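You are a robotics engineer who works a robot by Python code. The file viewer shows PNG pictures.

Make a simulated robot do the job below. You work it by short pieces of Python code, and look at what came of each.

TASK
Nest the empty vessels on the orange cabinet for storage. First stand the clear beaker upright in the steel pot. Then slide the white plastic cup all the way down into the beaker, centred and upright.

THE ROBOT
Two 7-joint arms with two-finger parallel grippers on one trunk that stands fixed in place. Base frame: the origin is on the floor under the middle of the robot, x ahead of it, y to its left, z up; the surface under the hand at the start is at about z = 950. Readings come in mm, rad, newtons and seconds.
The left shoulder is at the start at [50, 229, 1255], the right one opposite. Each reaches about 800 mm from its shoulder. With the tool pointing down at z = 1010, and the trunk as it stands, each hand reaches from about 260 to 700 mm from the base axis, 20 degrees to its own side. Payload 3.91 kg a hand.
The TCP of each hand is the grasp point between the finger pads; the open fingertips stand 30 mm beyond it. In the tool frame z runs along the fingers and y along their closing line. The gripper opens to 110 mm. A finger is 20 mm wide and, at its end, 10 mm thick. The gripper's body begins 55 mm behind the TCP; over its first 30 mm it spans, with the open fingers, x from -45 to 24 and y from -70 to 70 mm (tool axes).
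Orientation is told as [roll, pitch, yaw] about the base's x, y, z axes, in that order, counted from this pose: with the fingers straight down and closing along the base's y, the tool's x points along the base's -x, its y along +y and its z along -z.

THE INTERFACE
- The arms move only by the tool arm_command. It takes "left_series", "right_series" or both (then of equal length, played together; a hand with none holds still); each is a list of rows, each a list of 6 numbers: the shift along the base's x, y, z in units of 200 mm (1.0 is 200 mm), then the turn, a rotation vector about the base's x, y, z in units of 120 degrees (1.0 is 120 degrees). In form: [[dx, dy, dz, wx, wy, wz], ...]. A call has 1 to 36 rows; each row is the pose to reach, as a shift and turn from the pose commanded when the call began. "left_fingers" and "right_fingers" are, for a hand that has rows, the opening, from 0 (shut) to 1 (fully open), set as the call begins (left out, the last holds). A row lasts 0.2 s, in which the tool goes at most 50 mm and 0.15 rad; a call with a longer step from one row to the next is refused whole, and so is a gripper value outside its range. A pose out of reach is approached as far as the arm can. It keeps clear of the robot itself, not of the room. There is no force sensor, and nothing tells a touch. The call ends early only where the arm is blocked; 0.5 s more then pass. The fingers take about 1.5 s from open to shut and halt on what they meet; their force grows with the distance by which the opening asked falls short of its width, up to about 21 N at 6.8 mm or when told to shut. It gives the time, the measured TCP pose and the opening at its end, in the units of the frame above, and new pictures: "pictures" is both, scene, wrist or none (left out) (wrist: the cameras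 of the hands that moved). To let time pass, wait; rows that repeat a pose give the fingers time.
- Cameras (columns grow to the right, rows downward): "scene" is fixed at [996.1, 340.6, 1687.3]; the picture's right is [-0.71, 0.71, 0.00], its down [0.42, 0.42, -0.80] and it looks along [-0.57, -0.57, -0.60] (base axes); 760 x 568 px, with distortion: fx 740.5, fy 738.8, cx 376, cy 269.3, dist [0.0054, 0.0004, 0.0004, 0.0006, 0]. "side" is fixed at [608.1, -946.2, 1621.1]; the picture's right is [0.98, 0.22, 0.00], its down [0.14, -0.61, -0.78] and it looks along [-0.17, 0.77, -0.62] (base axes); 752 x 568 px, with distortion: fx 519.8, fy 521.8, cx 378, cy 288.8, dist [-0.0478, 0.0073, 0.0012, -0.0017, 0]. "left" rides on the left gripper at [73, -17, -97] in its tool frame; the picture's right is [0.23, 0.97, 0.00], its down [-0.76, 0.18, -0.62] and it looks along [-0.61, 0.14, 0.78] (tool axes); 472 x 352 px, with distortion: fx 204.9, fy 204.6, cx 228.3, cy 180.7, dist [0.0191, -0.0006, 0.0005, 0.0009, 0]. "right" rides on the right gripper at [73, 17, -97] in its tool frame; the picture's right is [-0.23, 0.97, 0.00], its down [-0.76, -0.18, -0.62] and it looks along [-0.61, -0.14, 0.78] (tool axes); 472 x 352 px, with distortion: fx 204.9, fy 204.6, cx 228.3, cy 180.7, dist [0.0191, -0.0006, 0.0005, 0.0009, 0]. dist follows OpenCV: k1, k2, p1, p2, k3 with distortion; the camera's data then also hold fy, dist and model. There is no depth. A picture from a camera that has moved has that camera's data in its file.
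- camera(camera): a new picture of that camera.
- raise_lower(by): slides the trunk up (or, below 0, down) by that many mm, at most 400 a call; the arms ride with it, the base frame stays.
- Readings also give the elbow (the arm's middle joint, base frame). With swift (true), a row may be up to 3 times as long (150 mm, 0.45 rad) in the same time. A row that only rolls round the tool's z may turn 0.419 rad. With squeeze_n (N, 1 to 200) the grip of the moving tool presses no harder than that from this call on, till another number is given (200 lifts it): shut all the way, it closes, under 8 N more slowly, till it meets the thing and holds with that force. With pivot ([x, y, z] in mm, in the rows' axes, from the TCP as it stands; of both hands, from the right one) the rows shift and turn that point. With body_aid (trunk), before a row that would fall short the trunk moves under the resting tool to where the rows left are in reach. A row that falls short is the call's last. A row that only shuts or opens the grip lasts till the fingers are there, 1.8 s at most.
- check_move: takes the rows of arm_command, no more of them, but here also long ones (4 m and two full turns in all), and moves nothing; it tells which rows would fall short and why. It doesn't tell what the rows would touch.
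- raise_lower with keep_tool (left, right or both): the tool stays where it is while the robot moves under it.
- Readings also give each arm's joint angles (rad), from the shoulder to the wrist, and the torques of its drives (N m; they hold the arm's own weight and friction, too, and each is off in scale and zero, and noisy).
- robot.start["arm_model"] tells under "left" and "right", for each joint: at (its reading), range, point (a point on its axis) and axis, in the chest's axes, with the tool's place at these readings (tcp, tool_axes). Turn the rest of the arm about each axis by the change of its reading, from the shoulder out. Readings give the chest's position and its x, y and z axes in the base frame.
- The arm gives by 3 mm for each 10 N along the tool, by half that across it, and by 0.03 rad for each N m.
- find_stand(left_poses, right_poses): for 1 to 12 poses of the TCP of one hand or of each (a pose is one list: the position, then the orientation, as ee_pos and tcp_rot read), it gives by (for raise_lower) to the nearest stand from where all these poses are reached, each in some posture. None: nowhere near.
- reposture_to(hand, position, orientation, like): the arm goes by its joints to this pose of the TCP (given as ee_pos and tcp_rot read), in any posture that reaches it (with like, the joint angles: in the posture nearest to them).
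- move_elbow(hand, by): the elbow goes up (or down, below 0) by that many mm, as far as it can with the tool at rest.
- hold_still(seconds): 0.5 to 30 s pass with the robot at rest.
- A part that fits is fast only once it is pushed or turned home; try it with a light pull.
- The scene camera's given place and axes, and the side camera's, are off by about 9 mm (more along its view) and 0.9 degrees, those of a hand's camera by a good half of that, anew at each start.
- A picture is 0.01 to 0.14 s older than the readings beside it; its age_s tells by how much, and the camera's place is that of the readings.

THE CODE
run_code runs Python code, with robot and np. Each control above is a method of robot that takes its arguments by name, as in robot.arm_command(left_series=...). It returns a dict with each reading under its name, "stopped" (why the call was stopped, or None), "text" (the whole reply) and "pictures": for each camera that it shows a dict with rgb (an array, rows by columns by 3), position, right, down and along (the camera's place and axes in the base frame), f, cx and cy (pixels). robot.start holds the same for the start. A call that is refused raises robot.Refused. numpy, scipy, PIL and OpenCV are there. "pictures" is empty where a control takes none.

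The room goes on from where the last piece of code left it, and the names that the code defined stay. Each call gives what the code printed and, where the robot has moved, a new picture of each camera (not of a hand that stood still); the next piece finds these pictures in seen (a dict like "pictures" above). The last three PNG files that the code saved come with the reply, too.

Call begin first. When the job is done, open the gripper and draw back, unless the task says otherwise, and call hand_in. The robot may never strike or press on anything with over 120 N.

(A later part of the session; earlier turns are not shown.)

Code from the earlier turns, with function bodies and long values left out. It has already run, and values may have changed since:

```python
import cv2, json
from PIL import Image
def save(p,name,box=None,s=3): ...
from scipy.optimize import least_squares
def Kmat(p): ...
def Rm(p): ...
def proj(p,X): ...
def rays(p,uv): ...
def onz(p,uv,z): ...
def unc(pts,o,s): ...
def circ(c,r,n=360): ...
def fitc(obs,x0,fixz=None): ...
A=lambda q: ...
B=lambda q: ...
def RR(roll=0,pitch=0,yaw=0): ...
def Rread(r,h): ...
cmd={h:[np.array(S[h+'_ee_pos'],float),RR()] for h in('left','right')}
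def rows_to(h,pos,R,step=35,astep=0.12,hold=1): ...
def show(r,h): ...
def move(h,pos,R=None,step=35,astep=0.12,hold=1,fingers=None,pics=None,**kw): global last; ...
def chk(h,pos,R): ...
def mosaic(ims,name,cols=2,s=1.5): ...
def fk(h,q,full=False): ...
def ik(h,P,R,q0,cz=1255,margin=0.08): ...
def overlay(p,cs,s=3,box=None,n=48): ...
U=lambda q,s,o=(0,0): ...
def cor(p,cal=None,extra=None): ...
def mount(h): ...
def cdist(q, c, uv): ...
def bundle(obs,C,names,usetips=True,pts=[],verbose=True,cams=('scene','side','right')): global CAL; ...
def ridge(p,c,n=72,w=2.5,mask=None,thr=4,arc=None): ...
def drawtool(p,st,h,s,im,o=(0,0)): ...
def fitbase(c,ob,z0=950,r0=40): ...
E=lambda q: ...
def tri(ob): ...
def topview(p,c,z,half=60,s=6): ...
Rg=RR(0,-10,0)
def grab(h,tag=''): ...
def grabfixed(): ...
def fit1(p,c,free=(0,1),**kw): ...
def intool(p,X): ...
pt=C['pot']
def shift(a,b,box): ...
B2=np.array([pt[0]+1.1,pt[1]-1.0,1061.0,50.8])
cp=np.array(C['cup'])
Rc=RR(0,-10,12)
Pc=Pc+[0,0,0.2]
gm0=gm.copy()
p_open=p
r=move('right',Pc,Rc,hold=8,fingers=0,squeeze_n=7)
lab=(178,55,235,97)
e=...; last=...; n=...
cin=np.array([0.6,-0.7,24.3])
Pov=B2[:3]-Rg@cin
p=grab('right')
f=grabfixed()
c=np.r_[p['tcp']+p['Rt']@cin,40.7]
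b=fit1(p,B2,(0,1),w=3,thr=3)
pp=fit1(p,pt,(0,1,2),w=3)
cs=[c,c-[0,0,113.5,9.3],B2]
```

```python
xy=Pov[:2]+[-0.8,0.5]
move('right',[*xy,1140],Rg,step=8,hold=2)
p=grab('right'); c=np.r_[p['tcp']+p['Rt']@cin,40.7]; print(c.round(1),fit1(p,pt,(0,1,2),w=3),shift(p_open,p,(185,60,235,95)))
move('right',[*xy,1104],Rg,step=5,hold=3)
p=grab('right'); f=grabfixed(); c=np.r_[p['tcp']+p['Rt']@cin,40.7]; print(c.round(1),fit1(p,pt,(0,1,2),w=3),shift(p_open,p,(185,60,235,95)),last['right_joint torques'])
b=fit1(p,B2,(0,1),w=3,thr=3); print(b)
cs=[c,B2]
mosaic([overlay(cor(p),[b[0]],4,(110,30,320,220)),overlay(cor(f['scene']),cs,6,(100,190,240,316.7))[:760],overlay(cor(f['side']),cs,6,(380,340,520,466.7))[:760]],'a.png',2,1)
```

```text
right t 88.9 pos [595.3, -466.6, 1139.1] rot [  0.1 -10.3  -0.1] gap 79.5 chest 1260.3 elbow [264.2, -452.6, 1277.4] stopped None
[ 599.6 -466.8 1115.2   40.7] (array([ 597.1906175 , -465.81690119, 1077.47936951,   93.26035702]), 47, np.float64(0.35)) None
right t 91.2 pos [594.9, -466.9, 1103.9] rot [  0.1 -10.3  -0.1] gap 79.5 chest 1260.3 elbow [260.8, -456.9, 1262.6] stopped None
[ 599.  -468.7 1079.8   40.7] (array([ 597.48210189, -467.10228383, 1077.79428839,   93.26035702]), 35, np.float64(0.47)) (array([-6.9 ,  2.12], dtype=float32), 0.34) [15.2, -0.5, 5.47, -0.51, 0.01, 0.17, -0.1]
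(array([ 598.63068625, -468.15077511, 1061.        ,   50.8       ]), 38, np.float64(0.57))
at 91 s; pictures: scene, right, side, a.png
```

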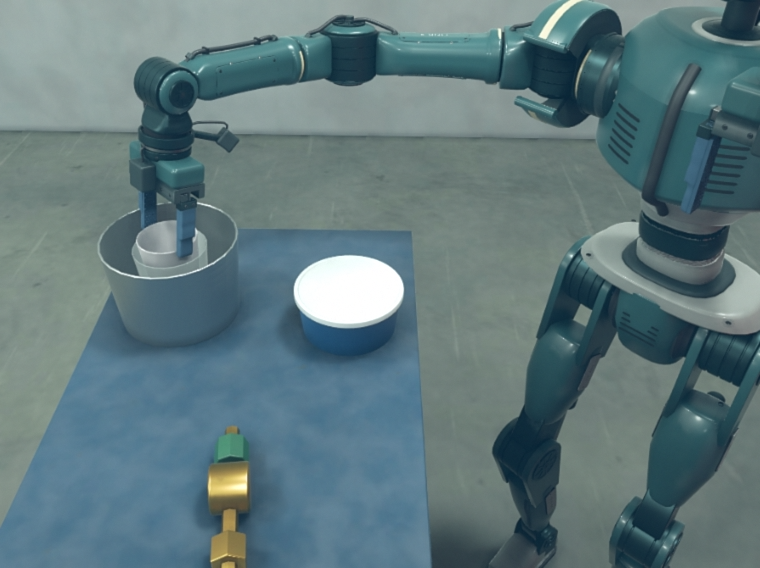

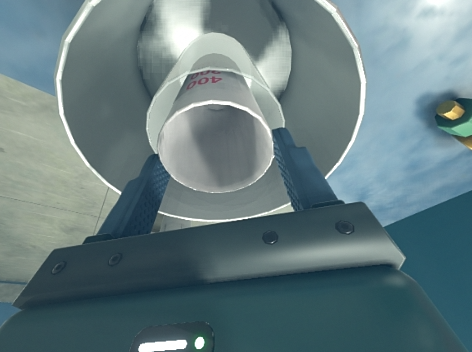

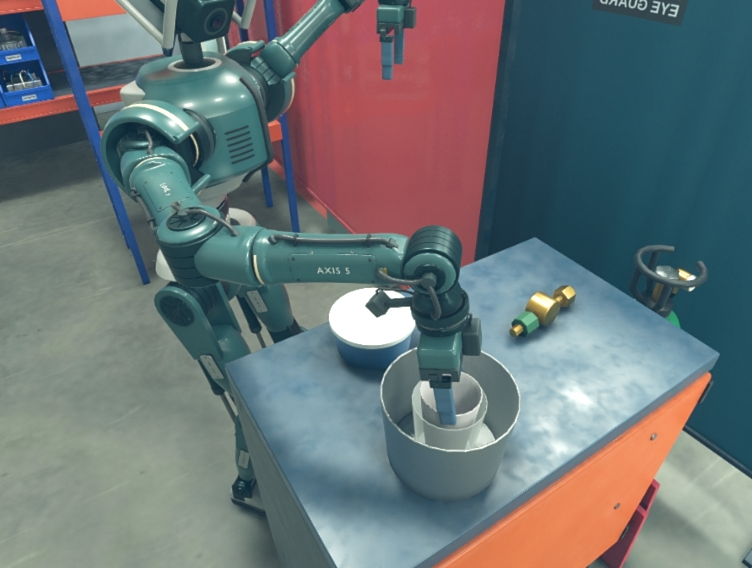

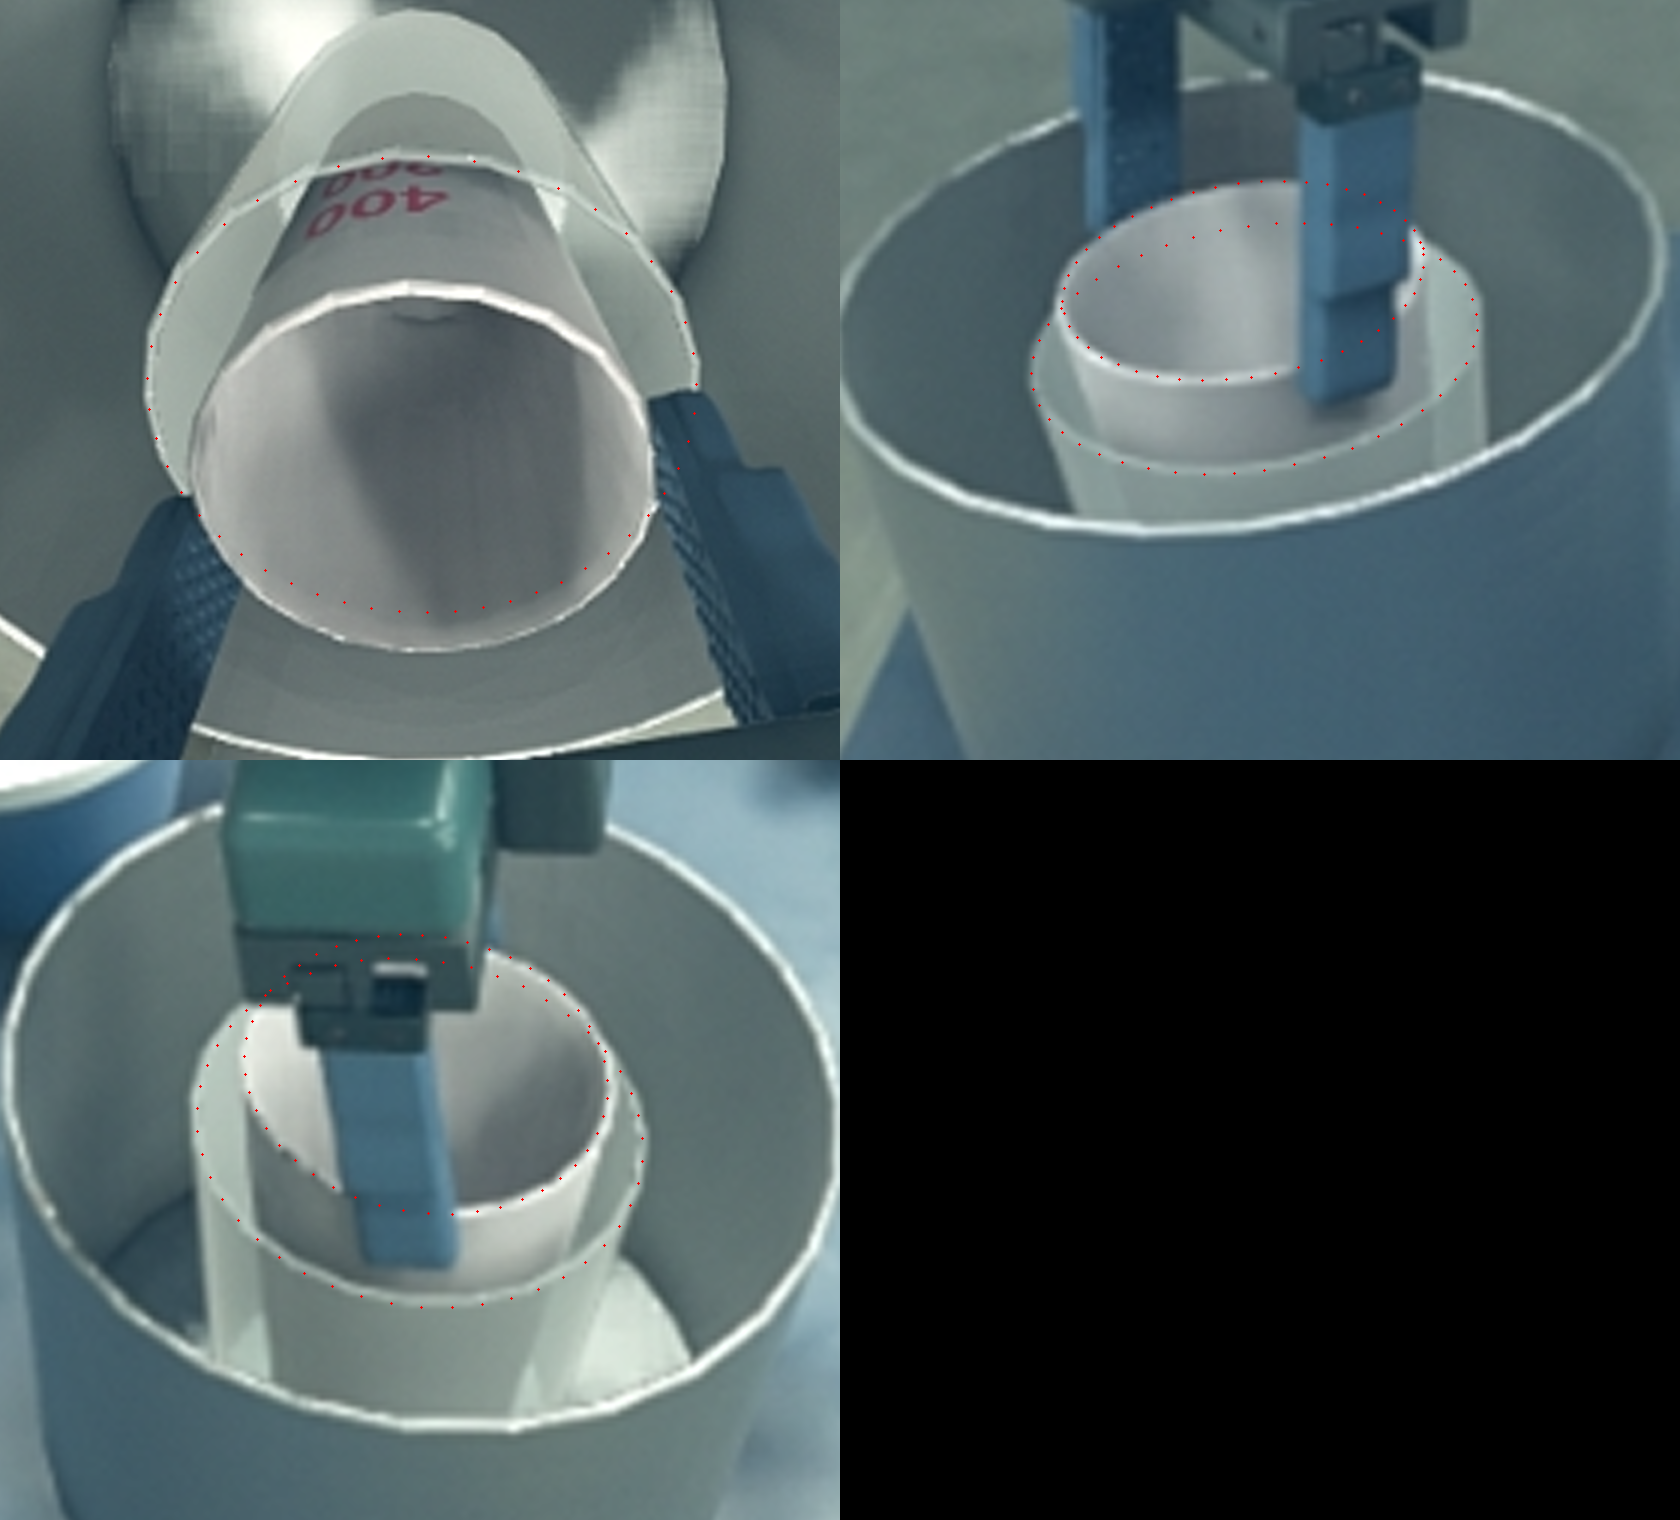

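```python
pref=p; xy=xy+[-0.8,0.3]
for z in (1098,1095.5,1094,1093,1092,1091):
    r=move('right',[*xy,z],Rg,step=2,hold=2); p=grab('right')
    s=shift(pref,p,(185,97,250,116)); print(z,p['tcp'].round(1),s,r['right_joint torques'])
    if r['right_joint torques'][0]<14.0 or (s and np.abs(s[0]).max()>0.4): break
f=grabfixed(); c=np.r_[p['tcp']+p['Rt']@cin,40.7]; b=fit1(p,B2,(0,1),w=3,thr=3); print(c,b)
mosaic([overlay(cor(p),[],4,(110,30,320,220)),overlay(cor(f['scene']),[],6,(100,190,240,316.7))[:760],overlay(cor(f['side']),[],6,(380,340,520,466.7))[:760]],'a.png',2,1)
```

```text
right t 92.5 pos [594.2, -466.8, 1097.3] rot [  0.1 -10.3   0.1] gap 79.5 chest 1260.3 elbow [261.0, -457.4, 1257.9] stopped None
1098 [ 594.3 -466.8 1097.3] (array([ 0.01, -0.02], dtype=float32), 1.0) [15.34, 0.36, 5.57, -0.8, 0.02, 0.19, -0.11]
right t 93.4 pos [592.8, -467.4, 1095.1] rot [  0.1 -10.2   0. ] gap 79.5 chest 1260.3 elbow [259.2, -458.7, 1257.1] stopped None
1095.5 [ 594.2 -467.6 1096.9] (array([0.03, 0.04], dtype=float32), 1.0) [14.5, 0.22, 5.12, -0.52, 0.03, 0.04, -0.08]
right t 94.1 pos [592.8, -467.2, 1095.0] rot [  0.1 -10.2   0. ] gap 79.5 chest 1260.3 elbow [259.2, -458.7, 1257.1] stopped None
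1094 [ 594.3 -467.4 1096.7] (array([0.02, 0.13], dtype=float32), 1.0) [13.25, 0.53, 4.62, -0.19, 0.08, -0.04, -0.07]
[ 598.06327581 -468.15923997 1072.72112529   40.7       ] (array([ 598.4536327 , -469.14838543, 1061.        ,   50.8       ]), 58, np.float64(1.16))
at 94 s; pictures: scene, right, side, a.png
```

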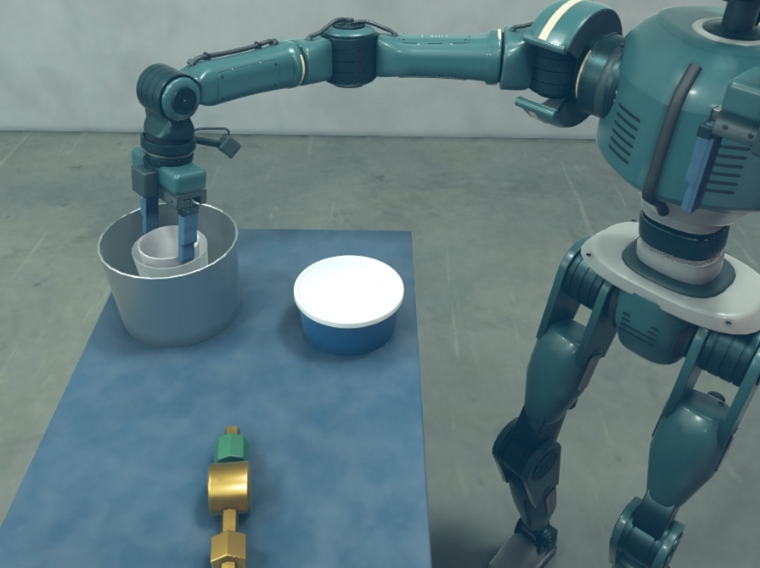

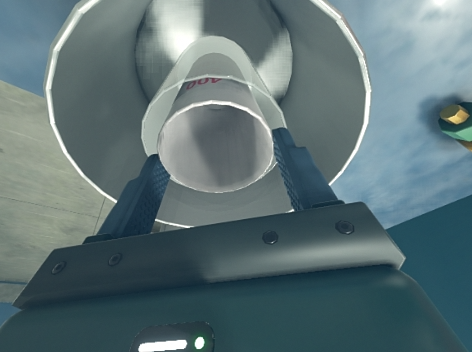

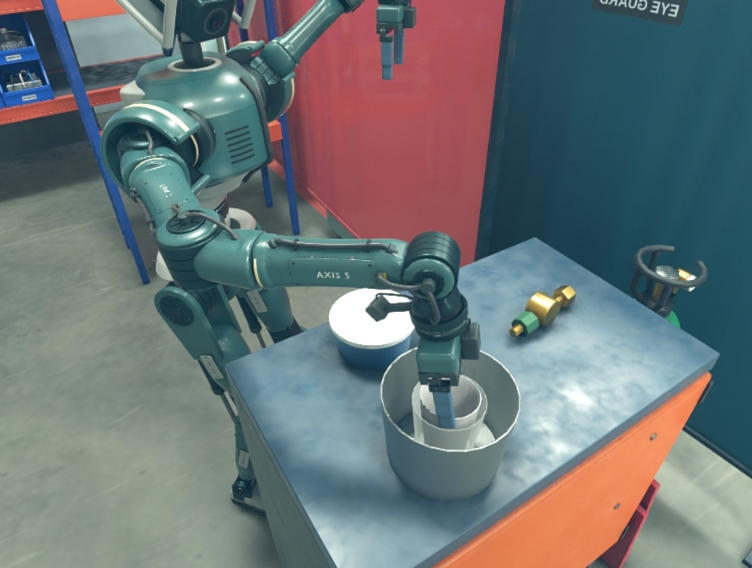

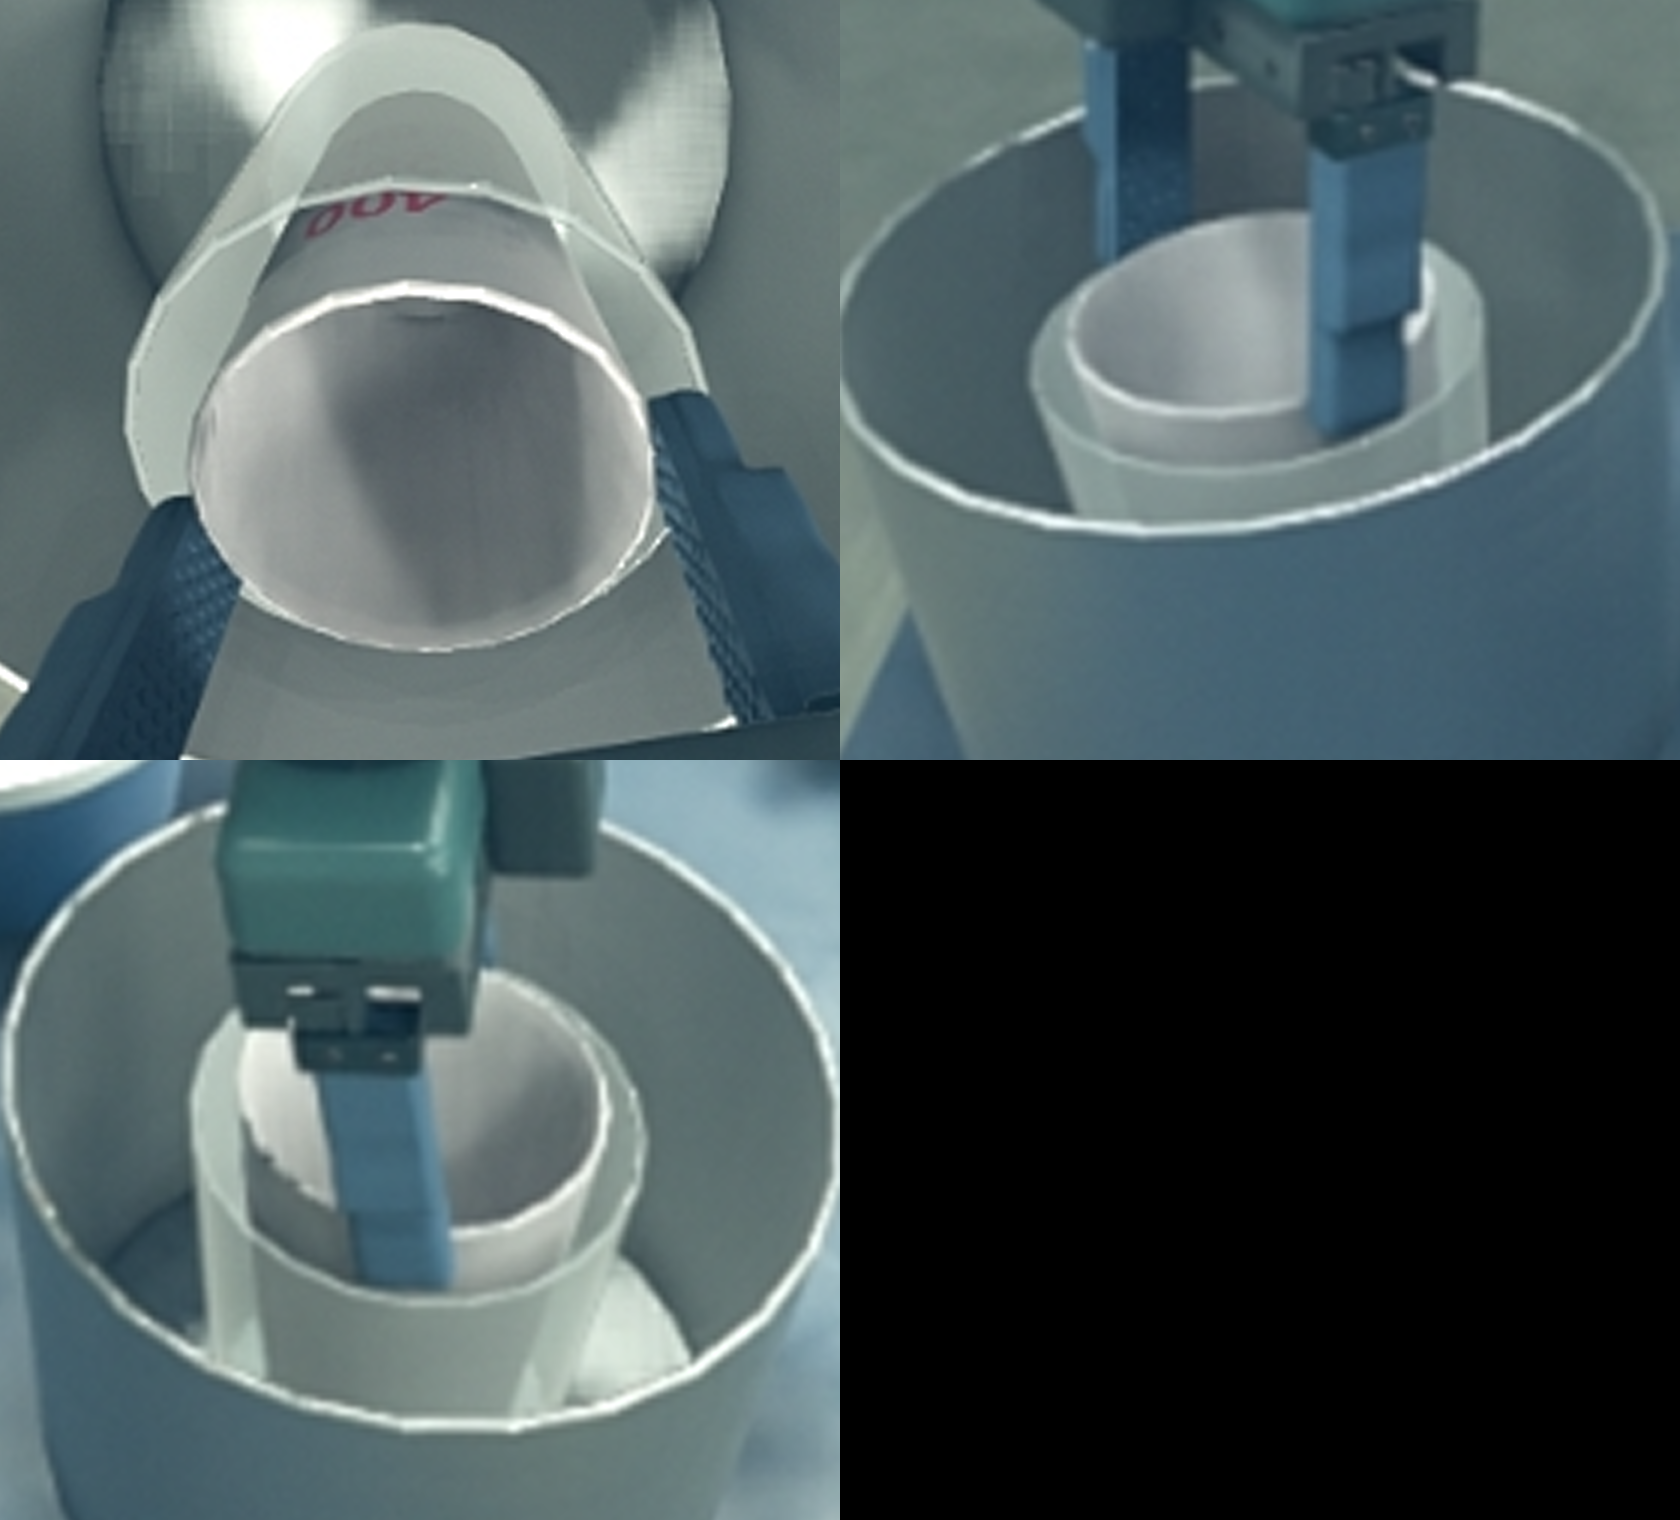

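```python
move('right',[*xy,1095.4],Rg,step=2,hold=1)
r=move('right',[*xy,1095.4],Rg,hold=5,fingers=94/110)
p0=grab('right')
if r['right_finger_gap']>90:
    move('right',[*xy,1125],Rg,step=5,hold=2); p1=grab('right')
    move('right',[xy[0]+20,xy[1],1170],RR(0,-8,0),step=15,hold=3,fingers=1); p2=grab('right')
    gm=gm0
    for q in (p1,p2):
        c=fit1(q,[598.6,-468.4,1071.5,40.7],(0,1,2),w=3); b=fit1(q,B2,(0,1),w=2,thr=3); pp=fit1(q,pt,(0,1,2),w=3)
        print('cup',c[0].round(1),c[1:],'beaker',b[0].round(1),b[1:],'pot',pp[0].round(1))
    Image.fromarray(overlay(cor(p2),[c[0],b[0]],5,(100,0,340,180))).save('a.png')
```

```text
right t 94.6 pos [592.8, -467.2, 1095.0] rot [  0.1 -10.2   0. ] gap 79.7 chest 1260.3 elbow [259.2, -458.7, 1257.1] stopped None
right t 96.2 pos [592.6, -467.1, 1094.6] rot [  0.1 -10.2   0. ] gap 93.9 chest 1260.3 elbow [259.2, -458.7, 1257.1] stopped None
right t 97.9 pos [593.6, -466.8, 1124.5] rot [  0.1 -10.2   0. ] gap 93.9 chest 1254.7 elbow [261.8, -453.5, 1273.5] stopped None
right t 99.4 pos [614.1, -466.8, 1170.2] rot [-0.2 -8.3  0.2] gap 109.7 chest 1254.7 elbow [298.0, -414.4, 1296.3] stopped None
cup [ 595.8 -464.4 1072.1   40.7] (67, np.float64(0.29)) beaker [ 595.7 -466.6 1061.    50.8] (30, np.float64(1.0)) pot [ 597.4 -467.6 1078.6   93.3]
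cup [ 595.2 -463.6 1072.8   40.7] (68, np.float64(0.21)) beaker [ 592.4 -463.8 1061.    50.8] (31, np.float64(0.36)) pot [ 596.5 -466.7 1079.3   93.3]
at 99 s; pictures: scene, right, side, a.png
```

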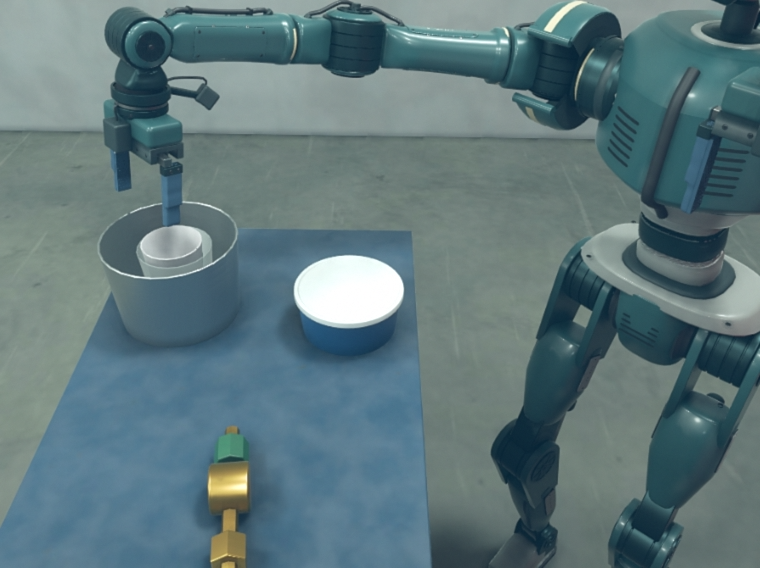

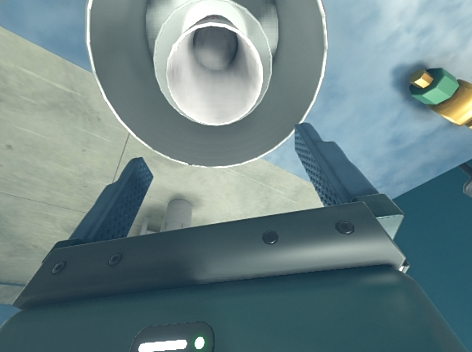

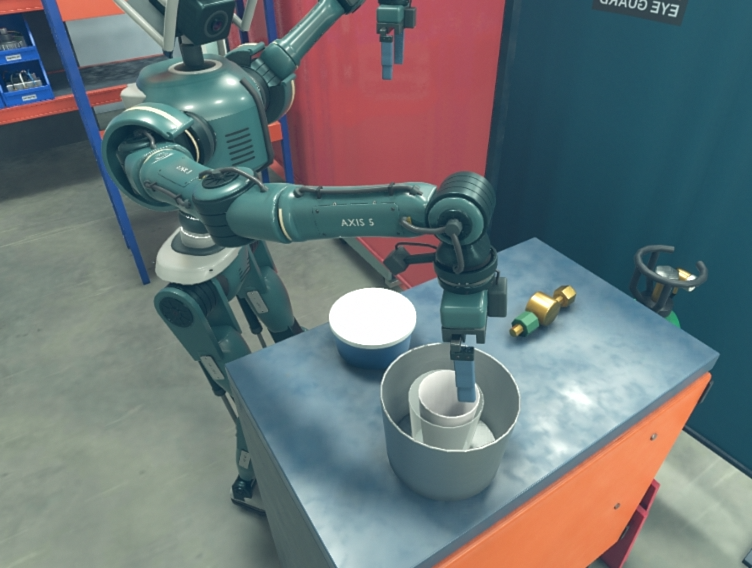

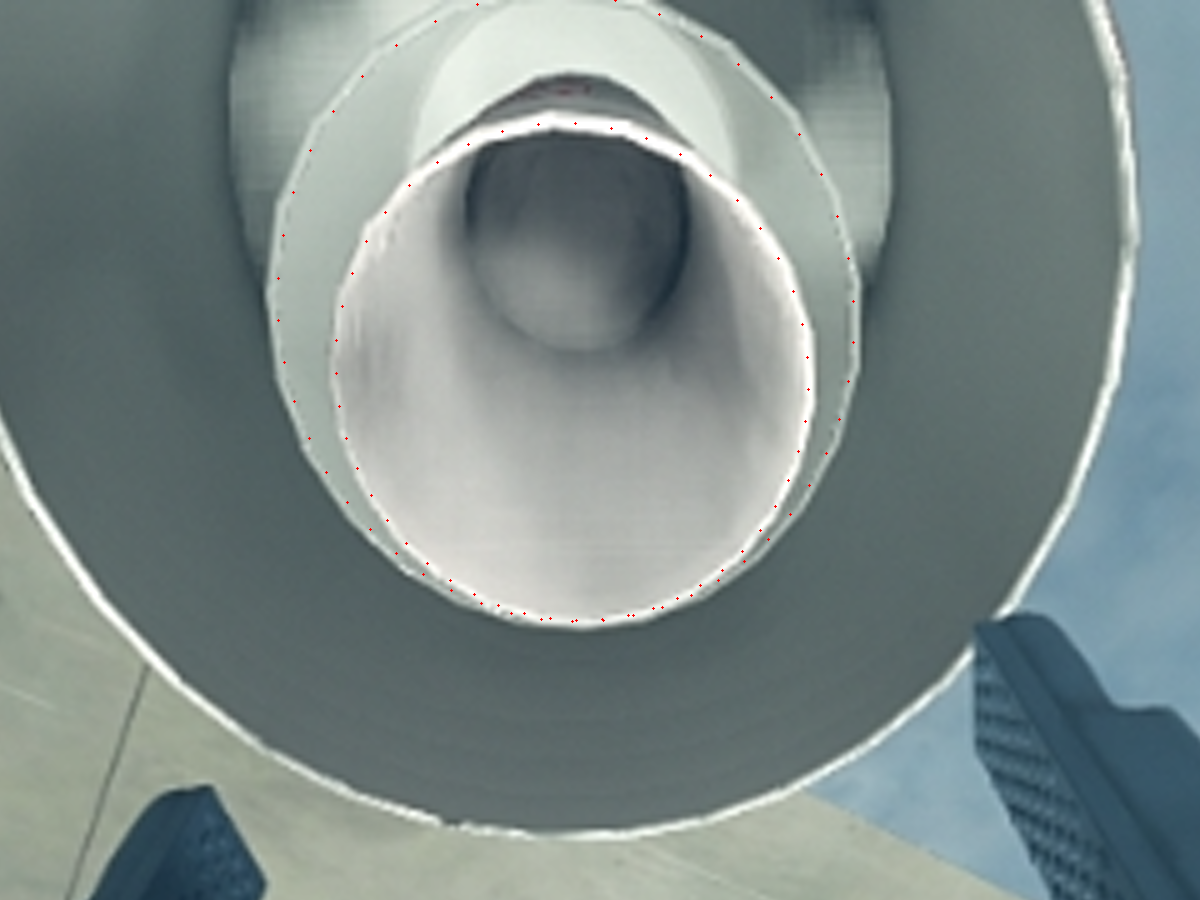

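```python
mosaic([overlay(cor(p),[],4,(110,30,320,220)),overlay(cor(p0),[],4,(110,30,320,220))],'a.png',2,1)
vs=[p1,p2]
for P,R in [([590,-468,1150],RR(0,-3,0)),([580,-440,1150],RR(0,-5,-40)),([580,-490,1150],RR(0,-8,35))]:
    c=chk('right',P,R)
    if 'every row' not in c['text']: continue
    move('right',P,R,step=20,hold=3); vs.append(grab('right'))
move('right',[520,-330,1220],Rg,step=30,hold=2); f=grabfixed()
cu=np.array([596.5,-464.6,1071.3,40.7]); be=np.array([593.6,-464.8,1061,50.8])
ims=[overlay(cor(q),[cu,be,pt],3,(100,0,340,200)) for q in vs[2:]]+[overlay(cor(f['scene']),[cu,be,pt],6,(110,200,230,300)),overlay(cor(f['side']),[cu,be,pt],6,(390,350,510,450))]
mosaic(ims,'b.png',2,1)
```

```text
every row is in reach
right t 100.5 pos [589.1, -469.8, 1149.9] rot [ 0.  -3.   0.2] gap 109.7 chest 1254.7 elbow [286.2, -427.6, 1286.3] stopped None
every row is in reach
right t 102.4 pos [581.7, -440.6, 1150.6] rot [ -0.1  -5.1 -40. ] gap 109.7 chest 1259.5 elbow [271.4, -442.1, 1282.5] stopped None
every row is in reach
right t 105.3 pos [580.6, -490.3, 1150.1] rot [ 0.1 -7.8 34.8] gap 109.7 chest 1263.2 elbow [266.3, -447.5, 1284.6] stopped None
right t 107.3 pos [520.7, -330.3, 1221.8] rot [  0.1 -10.4  -0.2] gap 109.7 chest 1269.5 elbow [245.5, -471.4, 1300.4] stopped None
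at 107 s; pictures: scene, right, side, a.png, b.png
```

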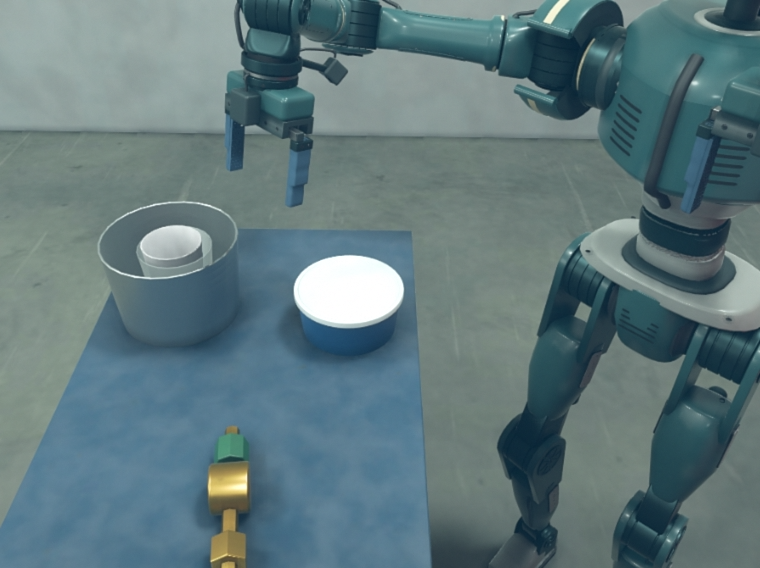

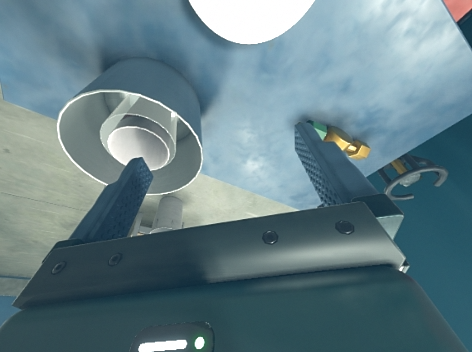

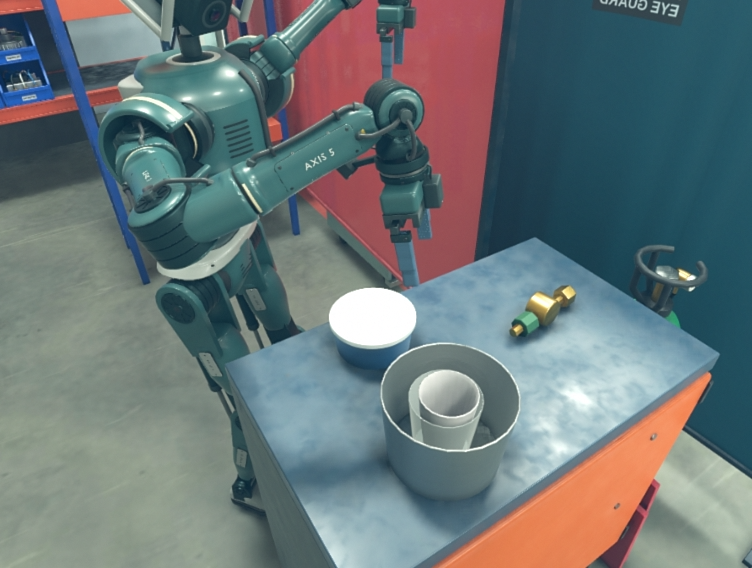

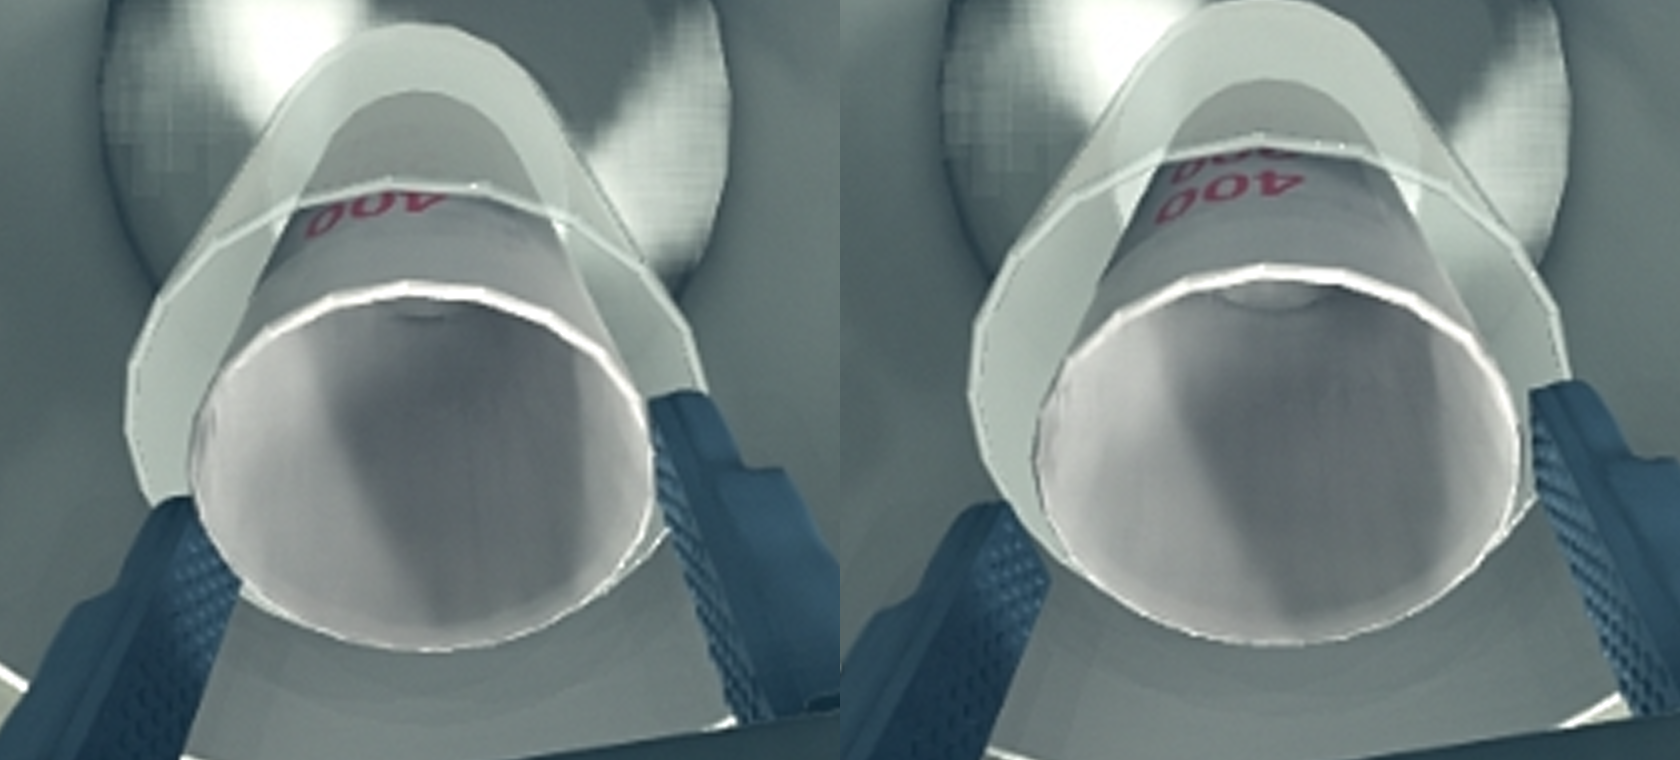

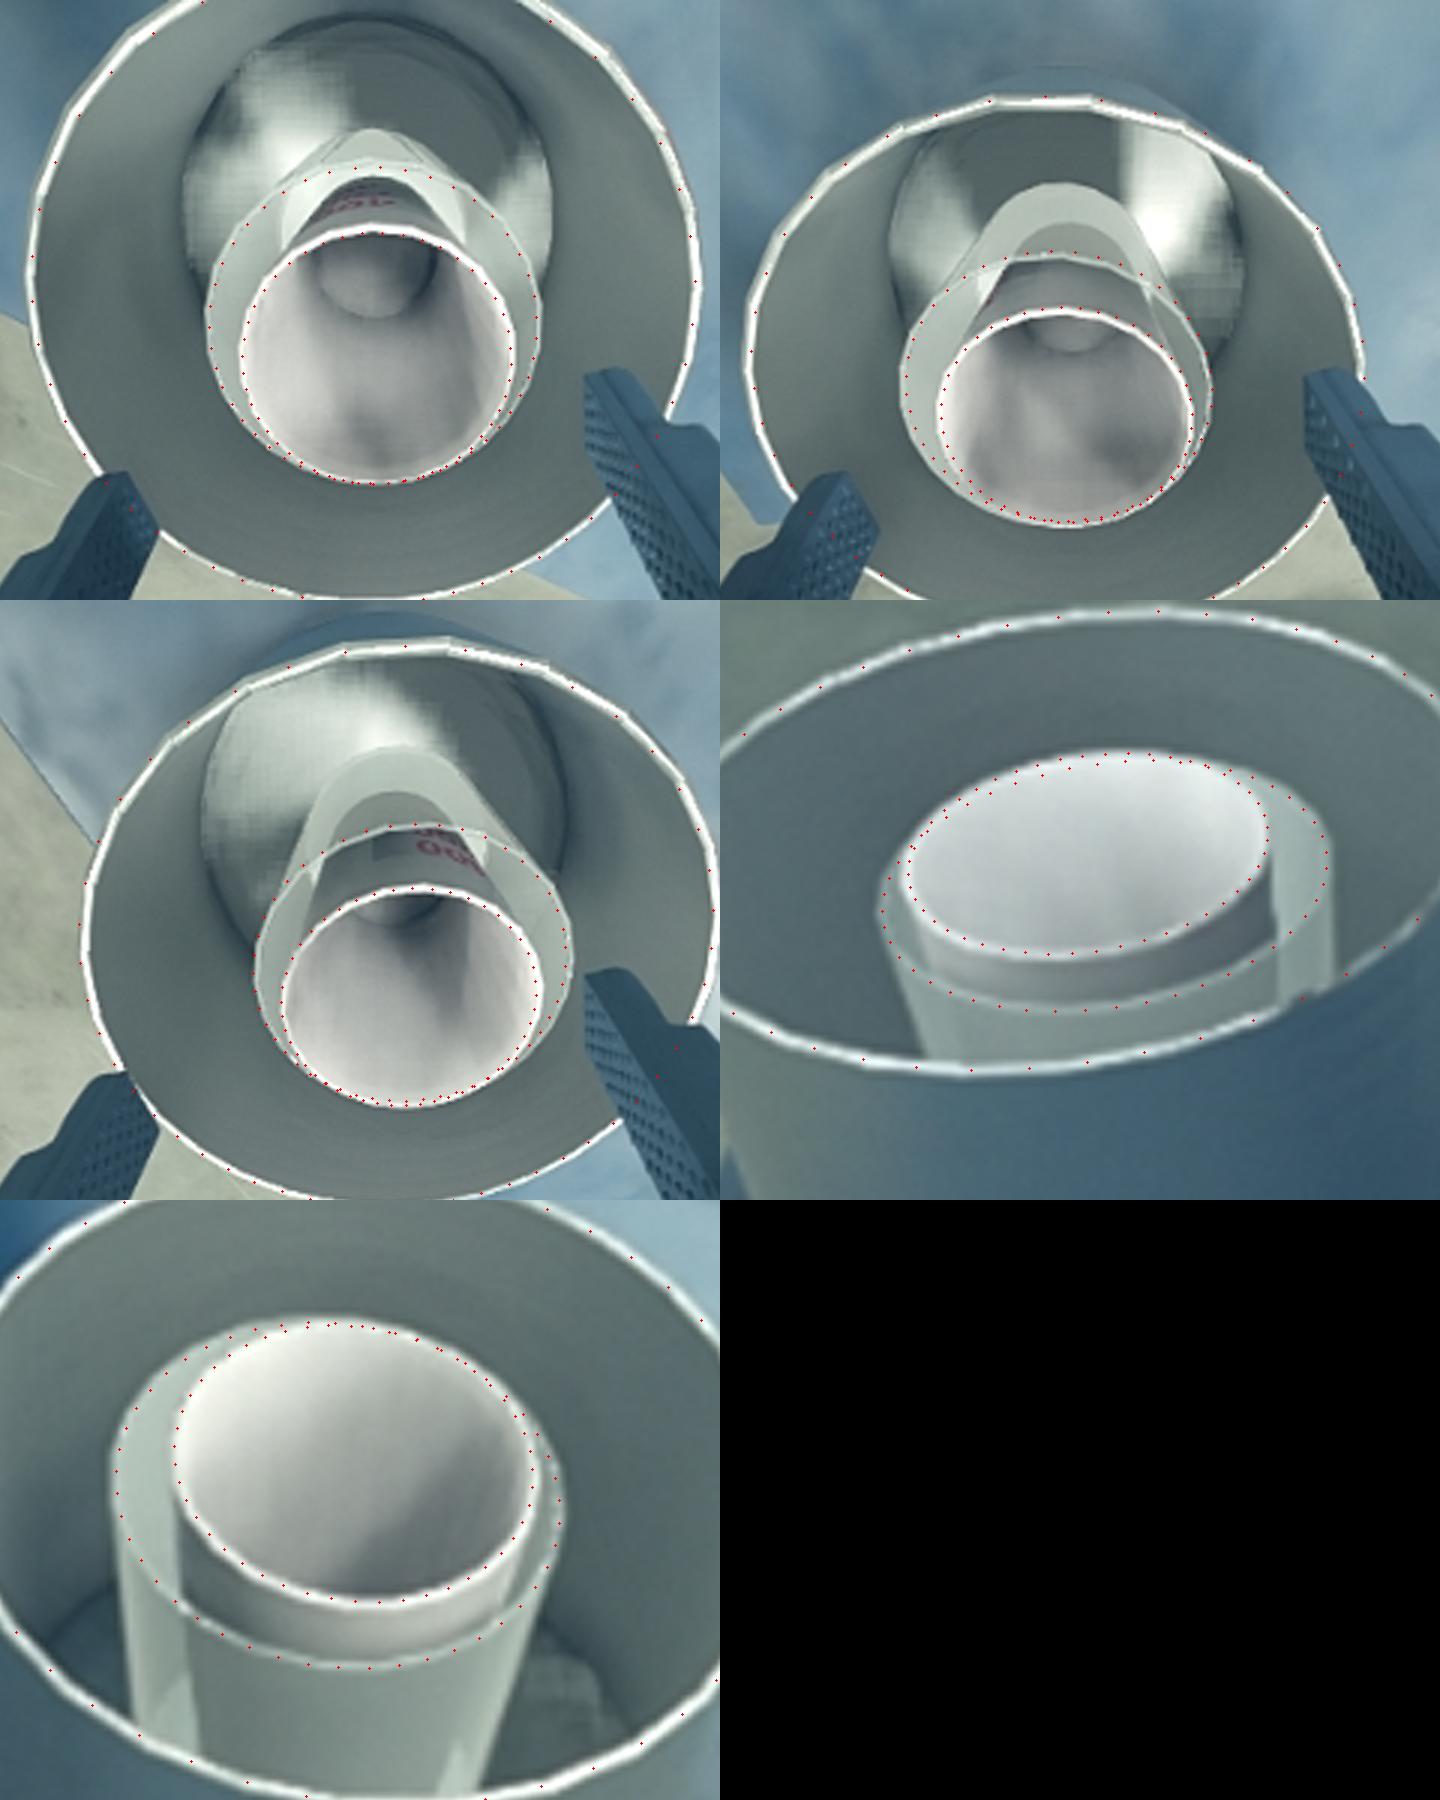

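```python
def tcirc(c,a):
    n=np.array([c[4],c[5],1.]);n/=np.linalg.norm(n); e1=np.cross([0,1,0],n);e1/=np.linalg.norm(e1);e2=np.cross(n,e1)
    return c[:3]+c[3]*(np.outer(np.cos(a),e1)+np.outer(np.sin(a),e2))
def tdist(q,c,uv):
    a=np.linspace(0,2*np.pi,361); u=proj(q,tcirc(c,a)); 
    i=np.argmin(((uv[:,None]-u[None,:-1])**2).sum(2),1); t=u[i+1]-u[i]; t/=np.linalg.norm(t,axis=1)[:,None]; e=uv-u[i]
    return e[:,0]*t[:,1]-e[:,1]*t[:,0]
def nestfit(ps,cu,be,tilt=True):
    cu=np.array(cu,float);be=np.array(be,float); ob=[]
    for q in ps:
        m=gm0 if q['hand']=='right' else None
        up=ridge(q,pt,mask=m,w=4); off=np.zeros(4)
        if q['hand']=='right':
            off=fit1(q,pt,(0,1,2),w=4)[0]-pt
        uc=ridge(q,cu+off,mask=m,w=2.5); ub=ridge(q,be+off,mask=m,w=2,thr=3)
        if len(ub): ub=ub[np.abs(cdist(cor(q),cu+off,ub))>4.5]; 
        poly=proj(cor(q),circ((cu+off)[:3],cu[3],72)).astype(np.float32)
        ub=np.array([u for u in ub if cv2.pointPolygonTest(poly,(float(u[0]),float(u[1])),False)<0]).reshape(-1,2)
        ob.append((q,up,uc,ub))
    x0=np.r_[cu[:3],0,0,be[:3],0,0,np.zeros(6*len(ob))]
    def res(x):
        c=np.r_[x[:3],cu[3],x[3:5]/1000]; b=np.r_[x[5:8],be[3],x[8:10]/1000]; o=[]
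        for i,(q,up,uc,ub) in enumerate(ob):
            ex=x[10+6*i:16+6*i]; qq=cor(q,None,ex)
            for cc,uv in((np.r_[pt,0,0],up),(c,uc),(b,ub)):
                if len(uv): o.append(tdist(qq,cc,uv)/0.5)
            o.append(ex/np.array([.8,.8,.8,2,2,2]))
        o.append(x[[3,4,8,9]]/(100 if tilt else .01))
        return np.concatenate(o)
    r=least_squares(res,x0,loss='soft_l1',f_scale=1); x=r.x
    print('n',[(len(a),len(b),len(c)) for _,a,b,c in ob],'rms',r.fun.std().round(2))
    print('cup',x[:3].round(1),'tilt deg',np.degrees(x[3:5]/1000).round(2),'beaker',x[5:8].round(1),'tilt',np.degrees(x[8:10]/1000).round(2),'offset',(x[:3]-x[5:8]).round(1))
    return np.r_[x[:3],cu[3]],np.r_[x[5:8],be[3]]
ps=vs+[f['scene'],f['side']]
cu,be=nestfit(ps,cu,be); cu,be=nestfit(ps,cu,be,False)
for yaw in (0,-24,-90,90):
    print(yaw,end=' '); chk('right',[cu[0],cu[1],1125],RR(0,0,yaw))
```

```text
n [(44, 68, 42), (48, 70, 37), (48, 72, 32), (58, 70, 34), (61, 71, 42), (70, 31, 29), (72, 60, 30)] rms 0.55
cup [ 596.7 -464.7 1070.9] tilt deg [-0.37  0.05] beaker [ 593.3 -464.8 1061.8] tilt [0.63 0.06] offset [3.5 0.1 9.2]
n [(44, 68, 44), (48, 70, 36), (48, 72, 35), (58, 70, 33), (61, 72, 42), (70, 31, 29), (72, 59, 30)] rms 0.55
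cup [ 596.7 -464.7 1071.1] tilt deg [-0.  0.] beaker [ 593.4 -464.8 1061.7] tilt [0. 0.] offset [3.3 0.1 9.3]
0 every row is in reach
-24 every row is in reach
-90 every row is in reach
90 every row is in reach
at 107 s; pictures: scene, side
```

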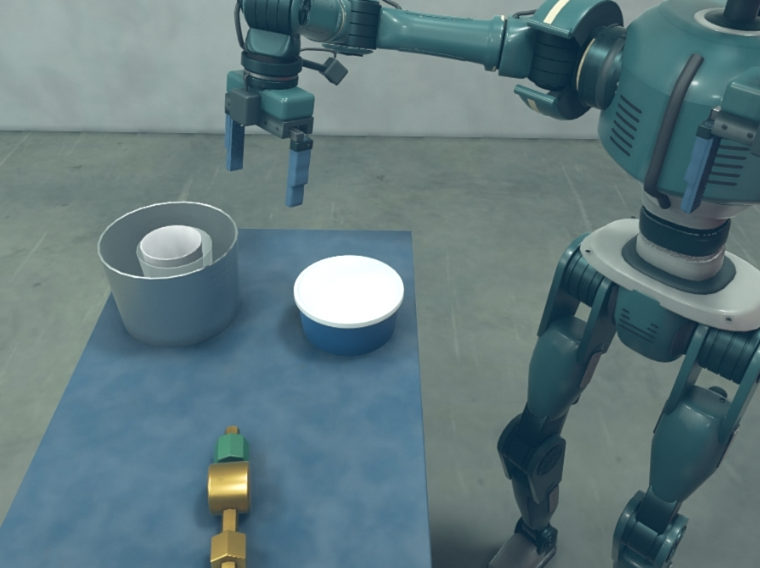

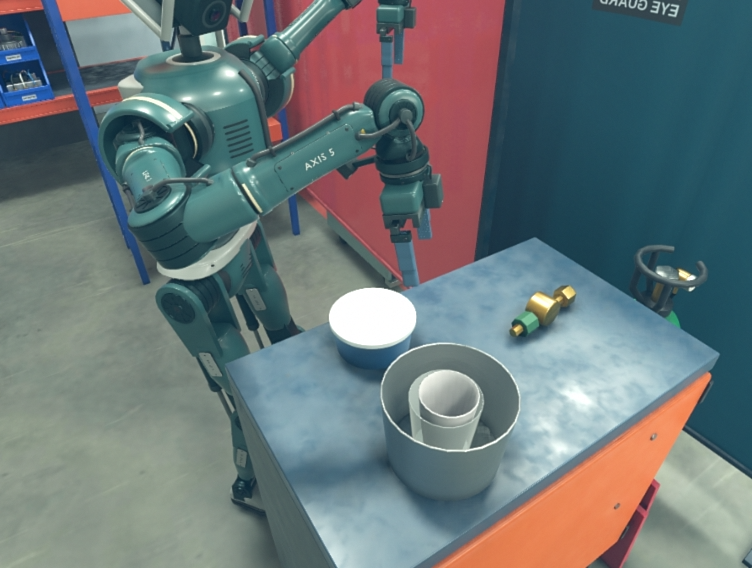

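```python
Rv=RR()
move('right',[cu[0]-5,cu[1],1150],Rv,step=25,hold=1,fingers=92/110)
move('right',[cu[0],cu[1],1108],Rv,step=8,hold=3)
gm=np.zeros_like(gm0); gm[215:]=1
p=grab('right'); c,n,e=fit1(p,cu,(0,1,2),w=3); t=intool(p,c); print(c.round(1),n,e,t,p['tcp'].round(1))
P2=cmd['right'][0]+Rv@(t-[0,-0.3,25.5]); print(P2)
if np.linalg.norm(P2-[cu[0],cu[1],cu[2]+25.5])<3.5:
    move('right',P2,Rv,step=3,hold=3)
    p=grab('right'); c,n,e=fit1(p,cu,(0,1,2),w=3); t=intool(p,c); print(c.round(1),n,e,t,p['tcp'].round(1),last['right_joint torques'])
f=grabfixed()
mosaic([overlay(cor(p),[c],4,(110,30,320,220)),overlay(cor(f['scene']),[],6,(100,190,240,316.7))[:760],overlay(cor(f['side']),[],6,(380,340,520,466.7))[:760]],'a.png',2,1)
```

```text
right t 109.2 pos [592.2, -466.7, 1149.2] rot [0.3 0.1 0.2] gap 91.6 chest 1269.5 elbow [300.9, -408.6, 1288.1] stopped None
right t 111.0 pos [596.9, -464.4, 1108.1] rot [0.3 0.1 0.1] gap 91.6 chest 1269.5 elbow [302.5, -409.8, 1273.2] stopped None
[ 596.7 -463.3 1072.    40.7] 62 0.39 [ 2.4  0.8 36.5] [ 599.1 -464.3 1108.5]
[ 594.3046468 -463.5965436 1097.       ]
right t 112.5 pos [594.1, -463.0, 1098.0] rot [0.3 0.1 0.1] gap 91.6 chest 1269.5 elbow [297.7, -416.6, 1263.6] stopped None
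[ 595.8 -463.8 1071.3   40.7] 64 0.73 [-0.2 -0.7 25.5] [ 595.6 -463.2 1096.8] [17.07, 0.93, 3.99, 0.45, 0.01, -0.01, -0.08]
at 113 s; pictures: scene, right, side, a.png
```

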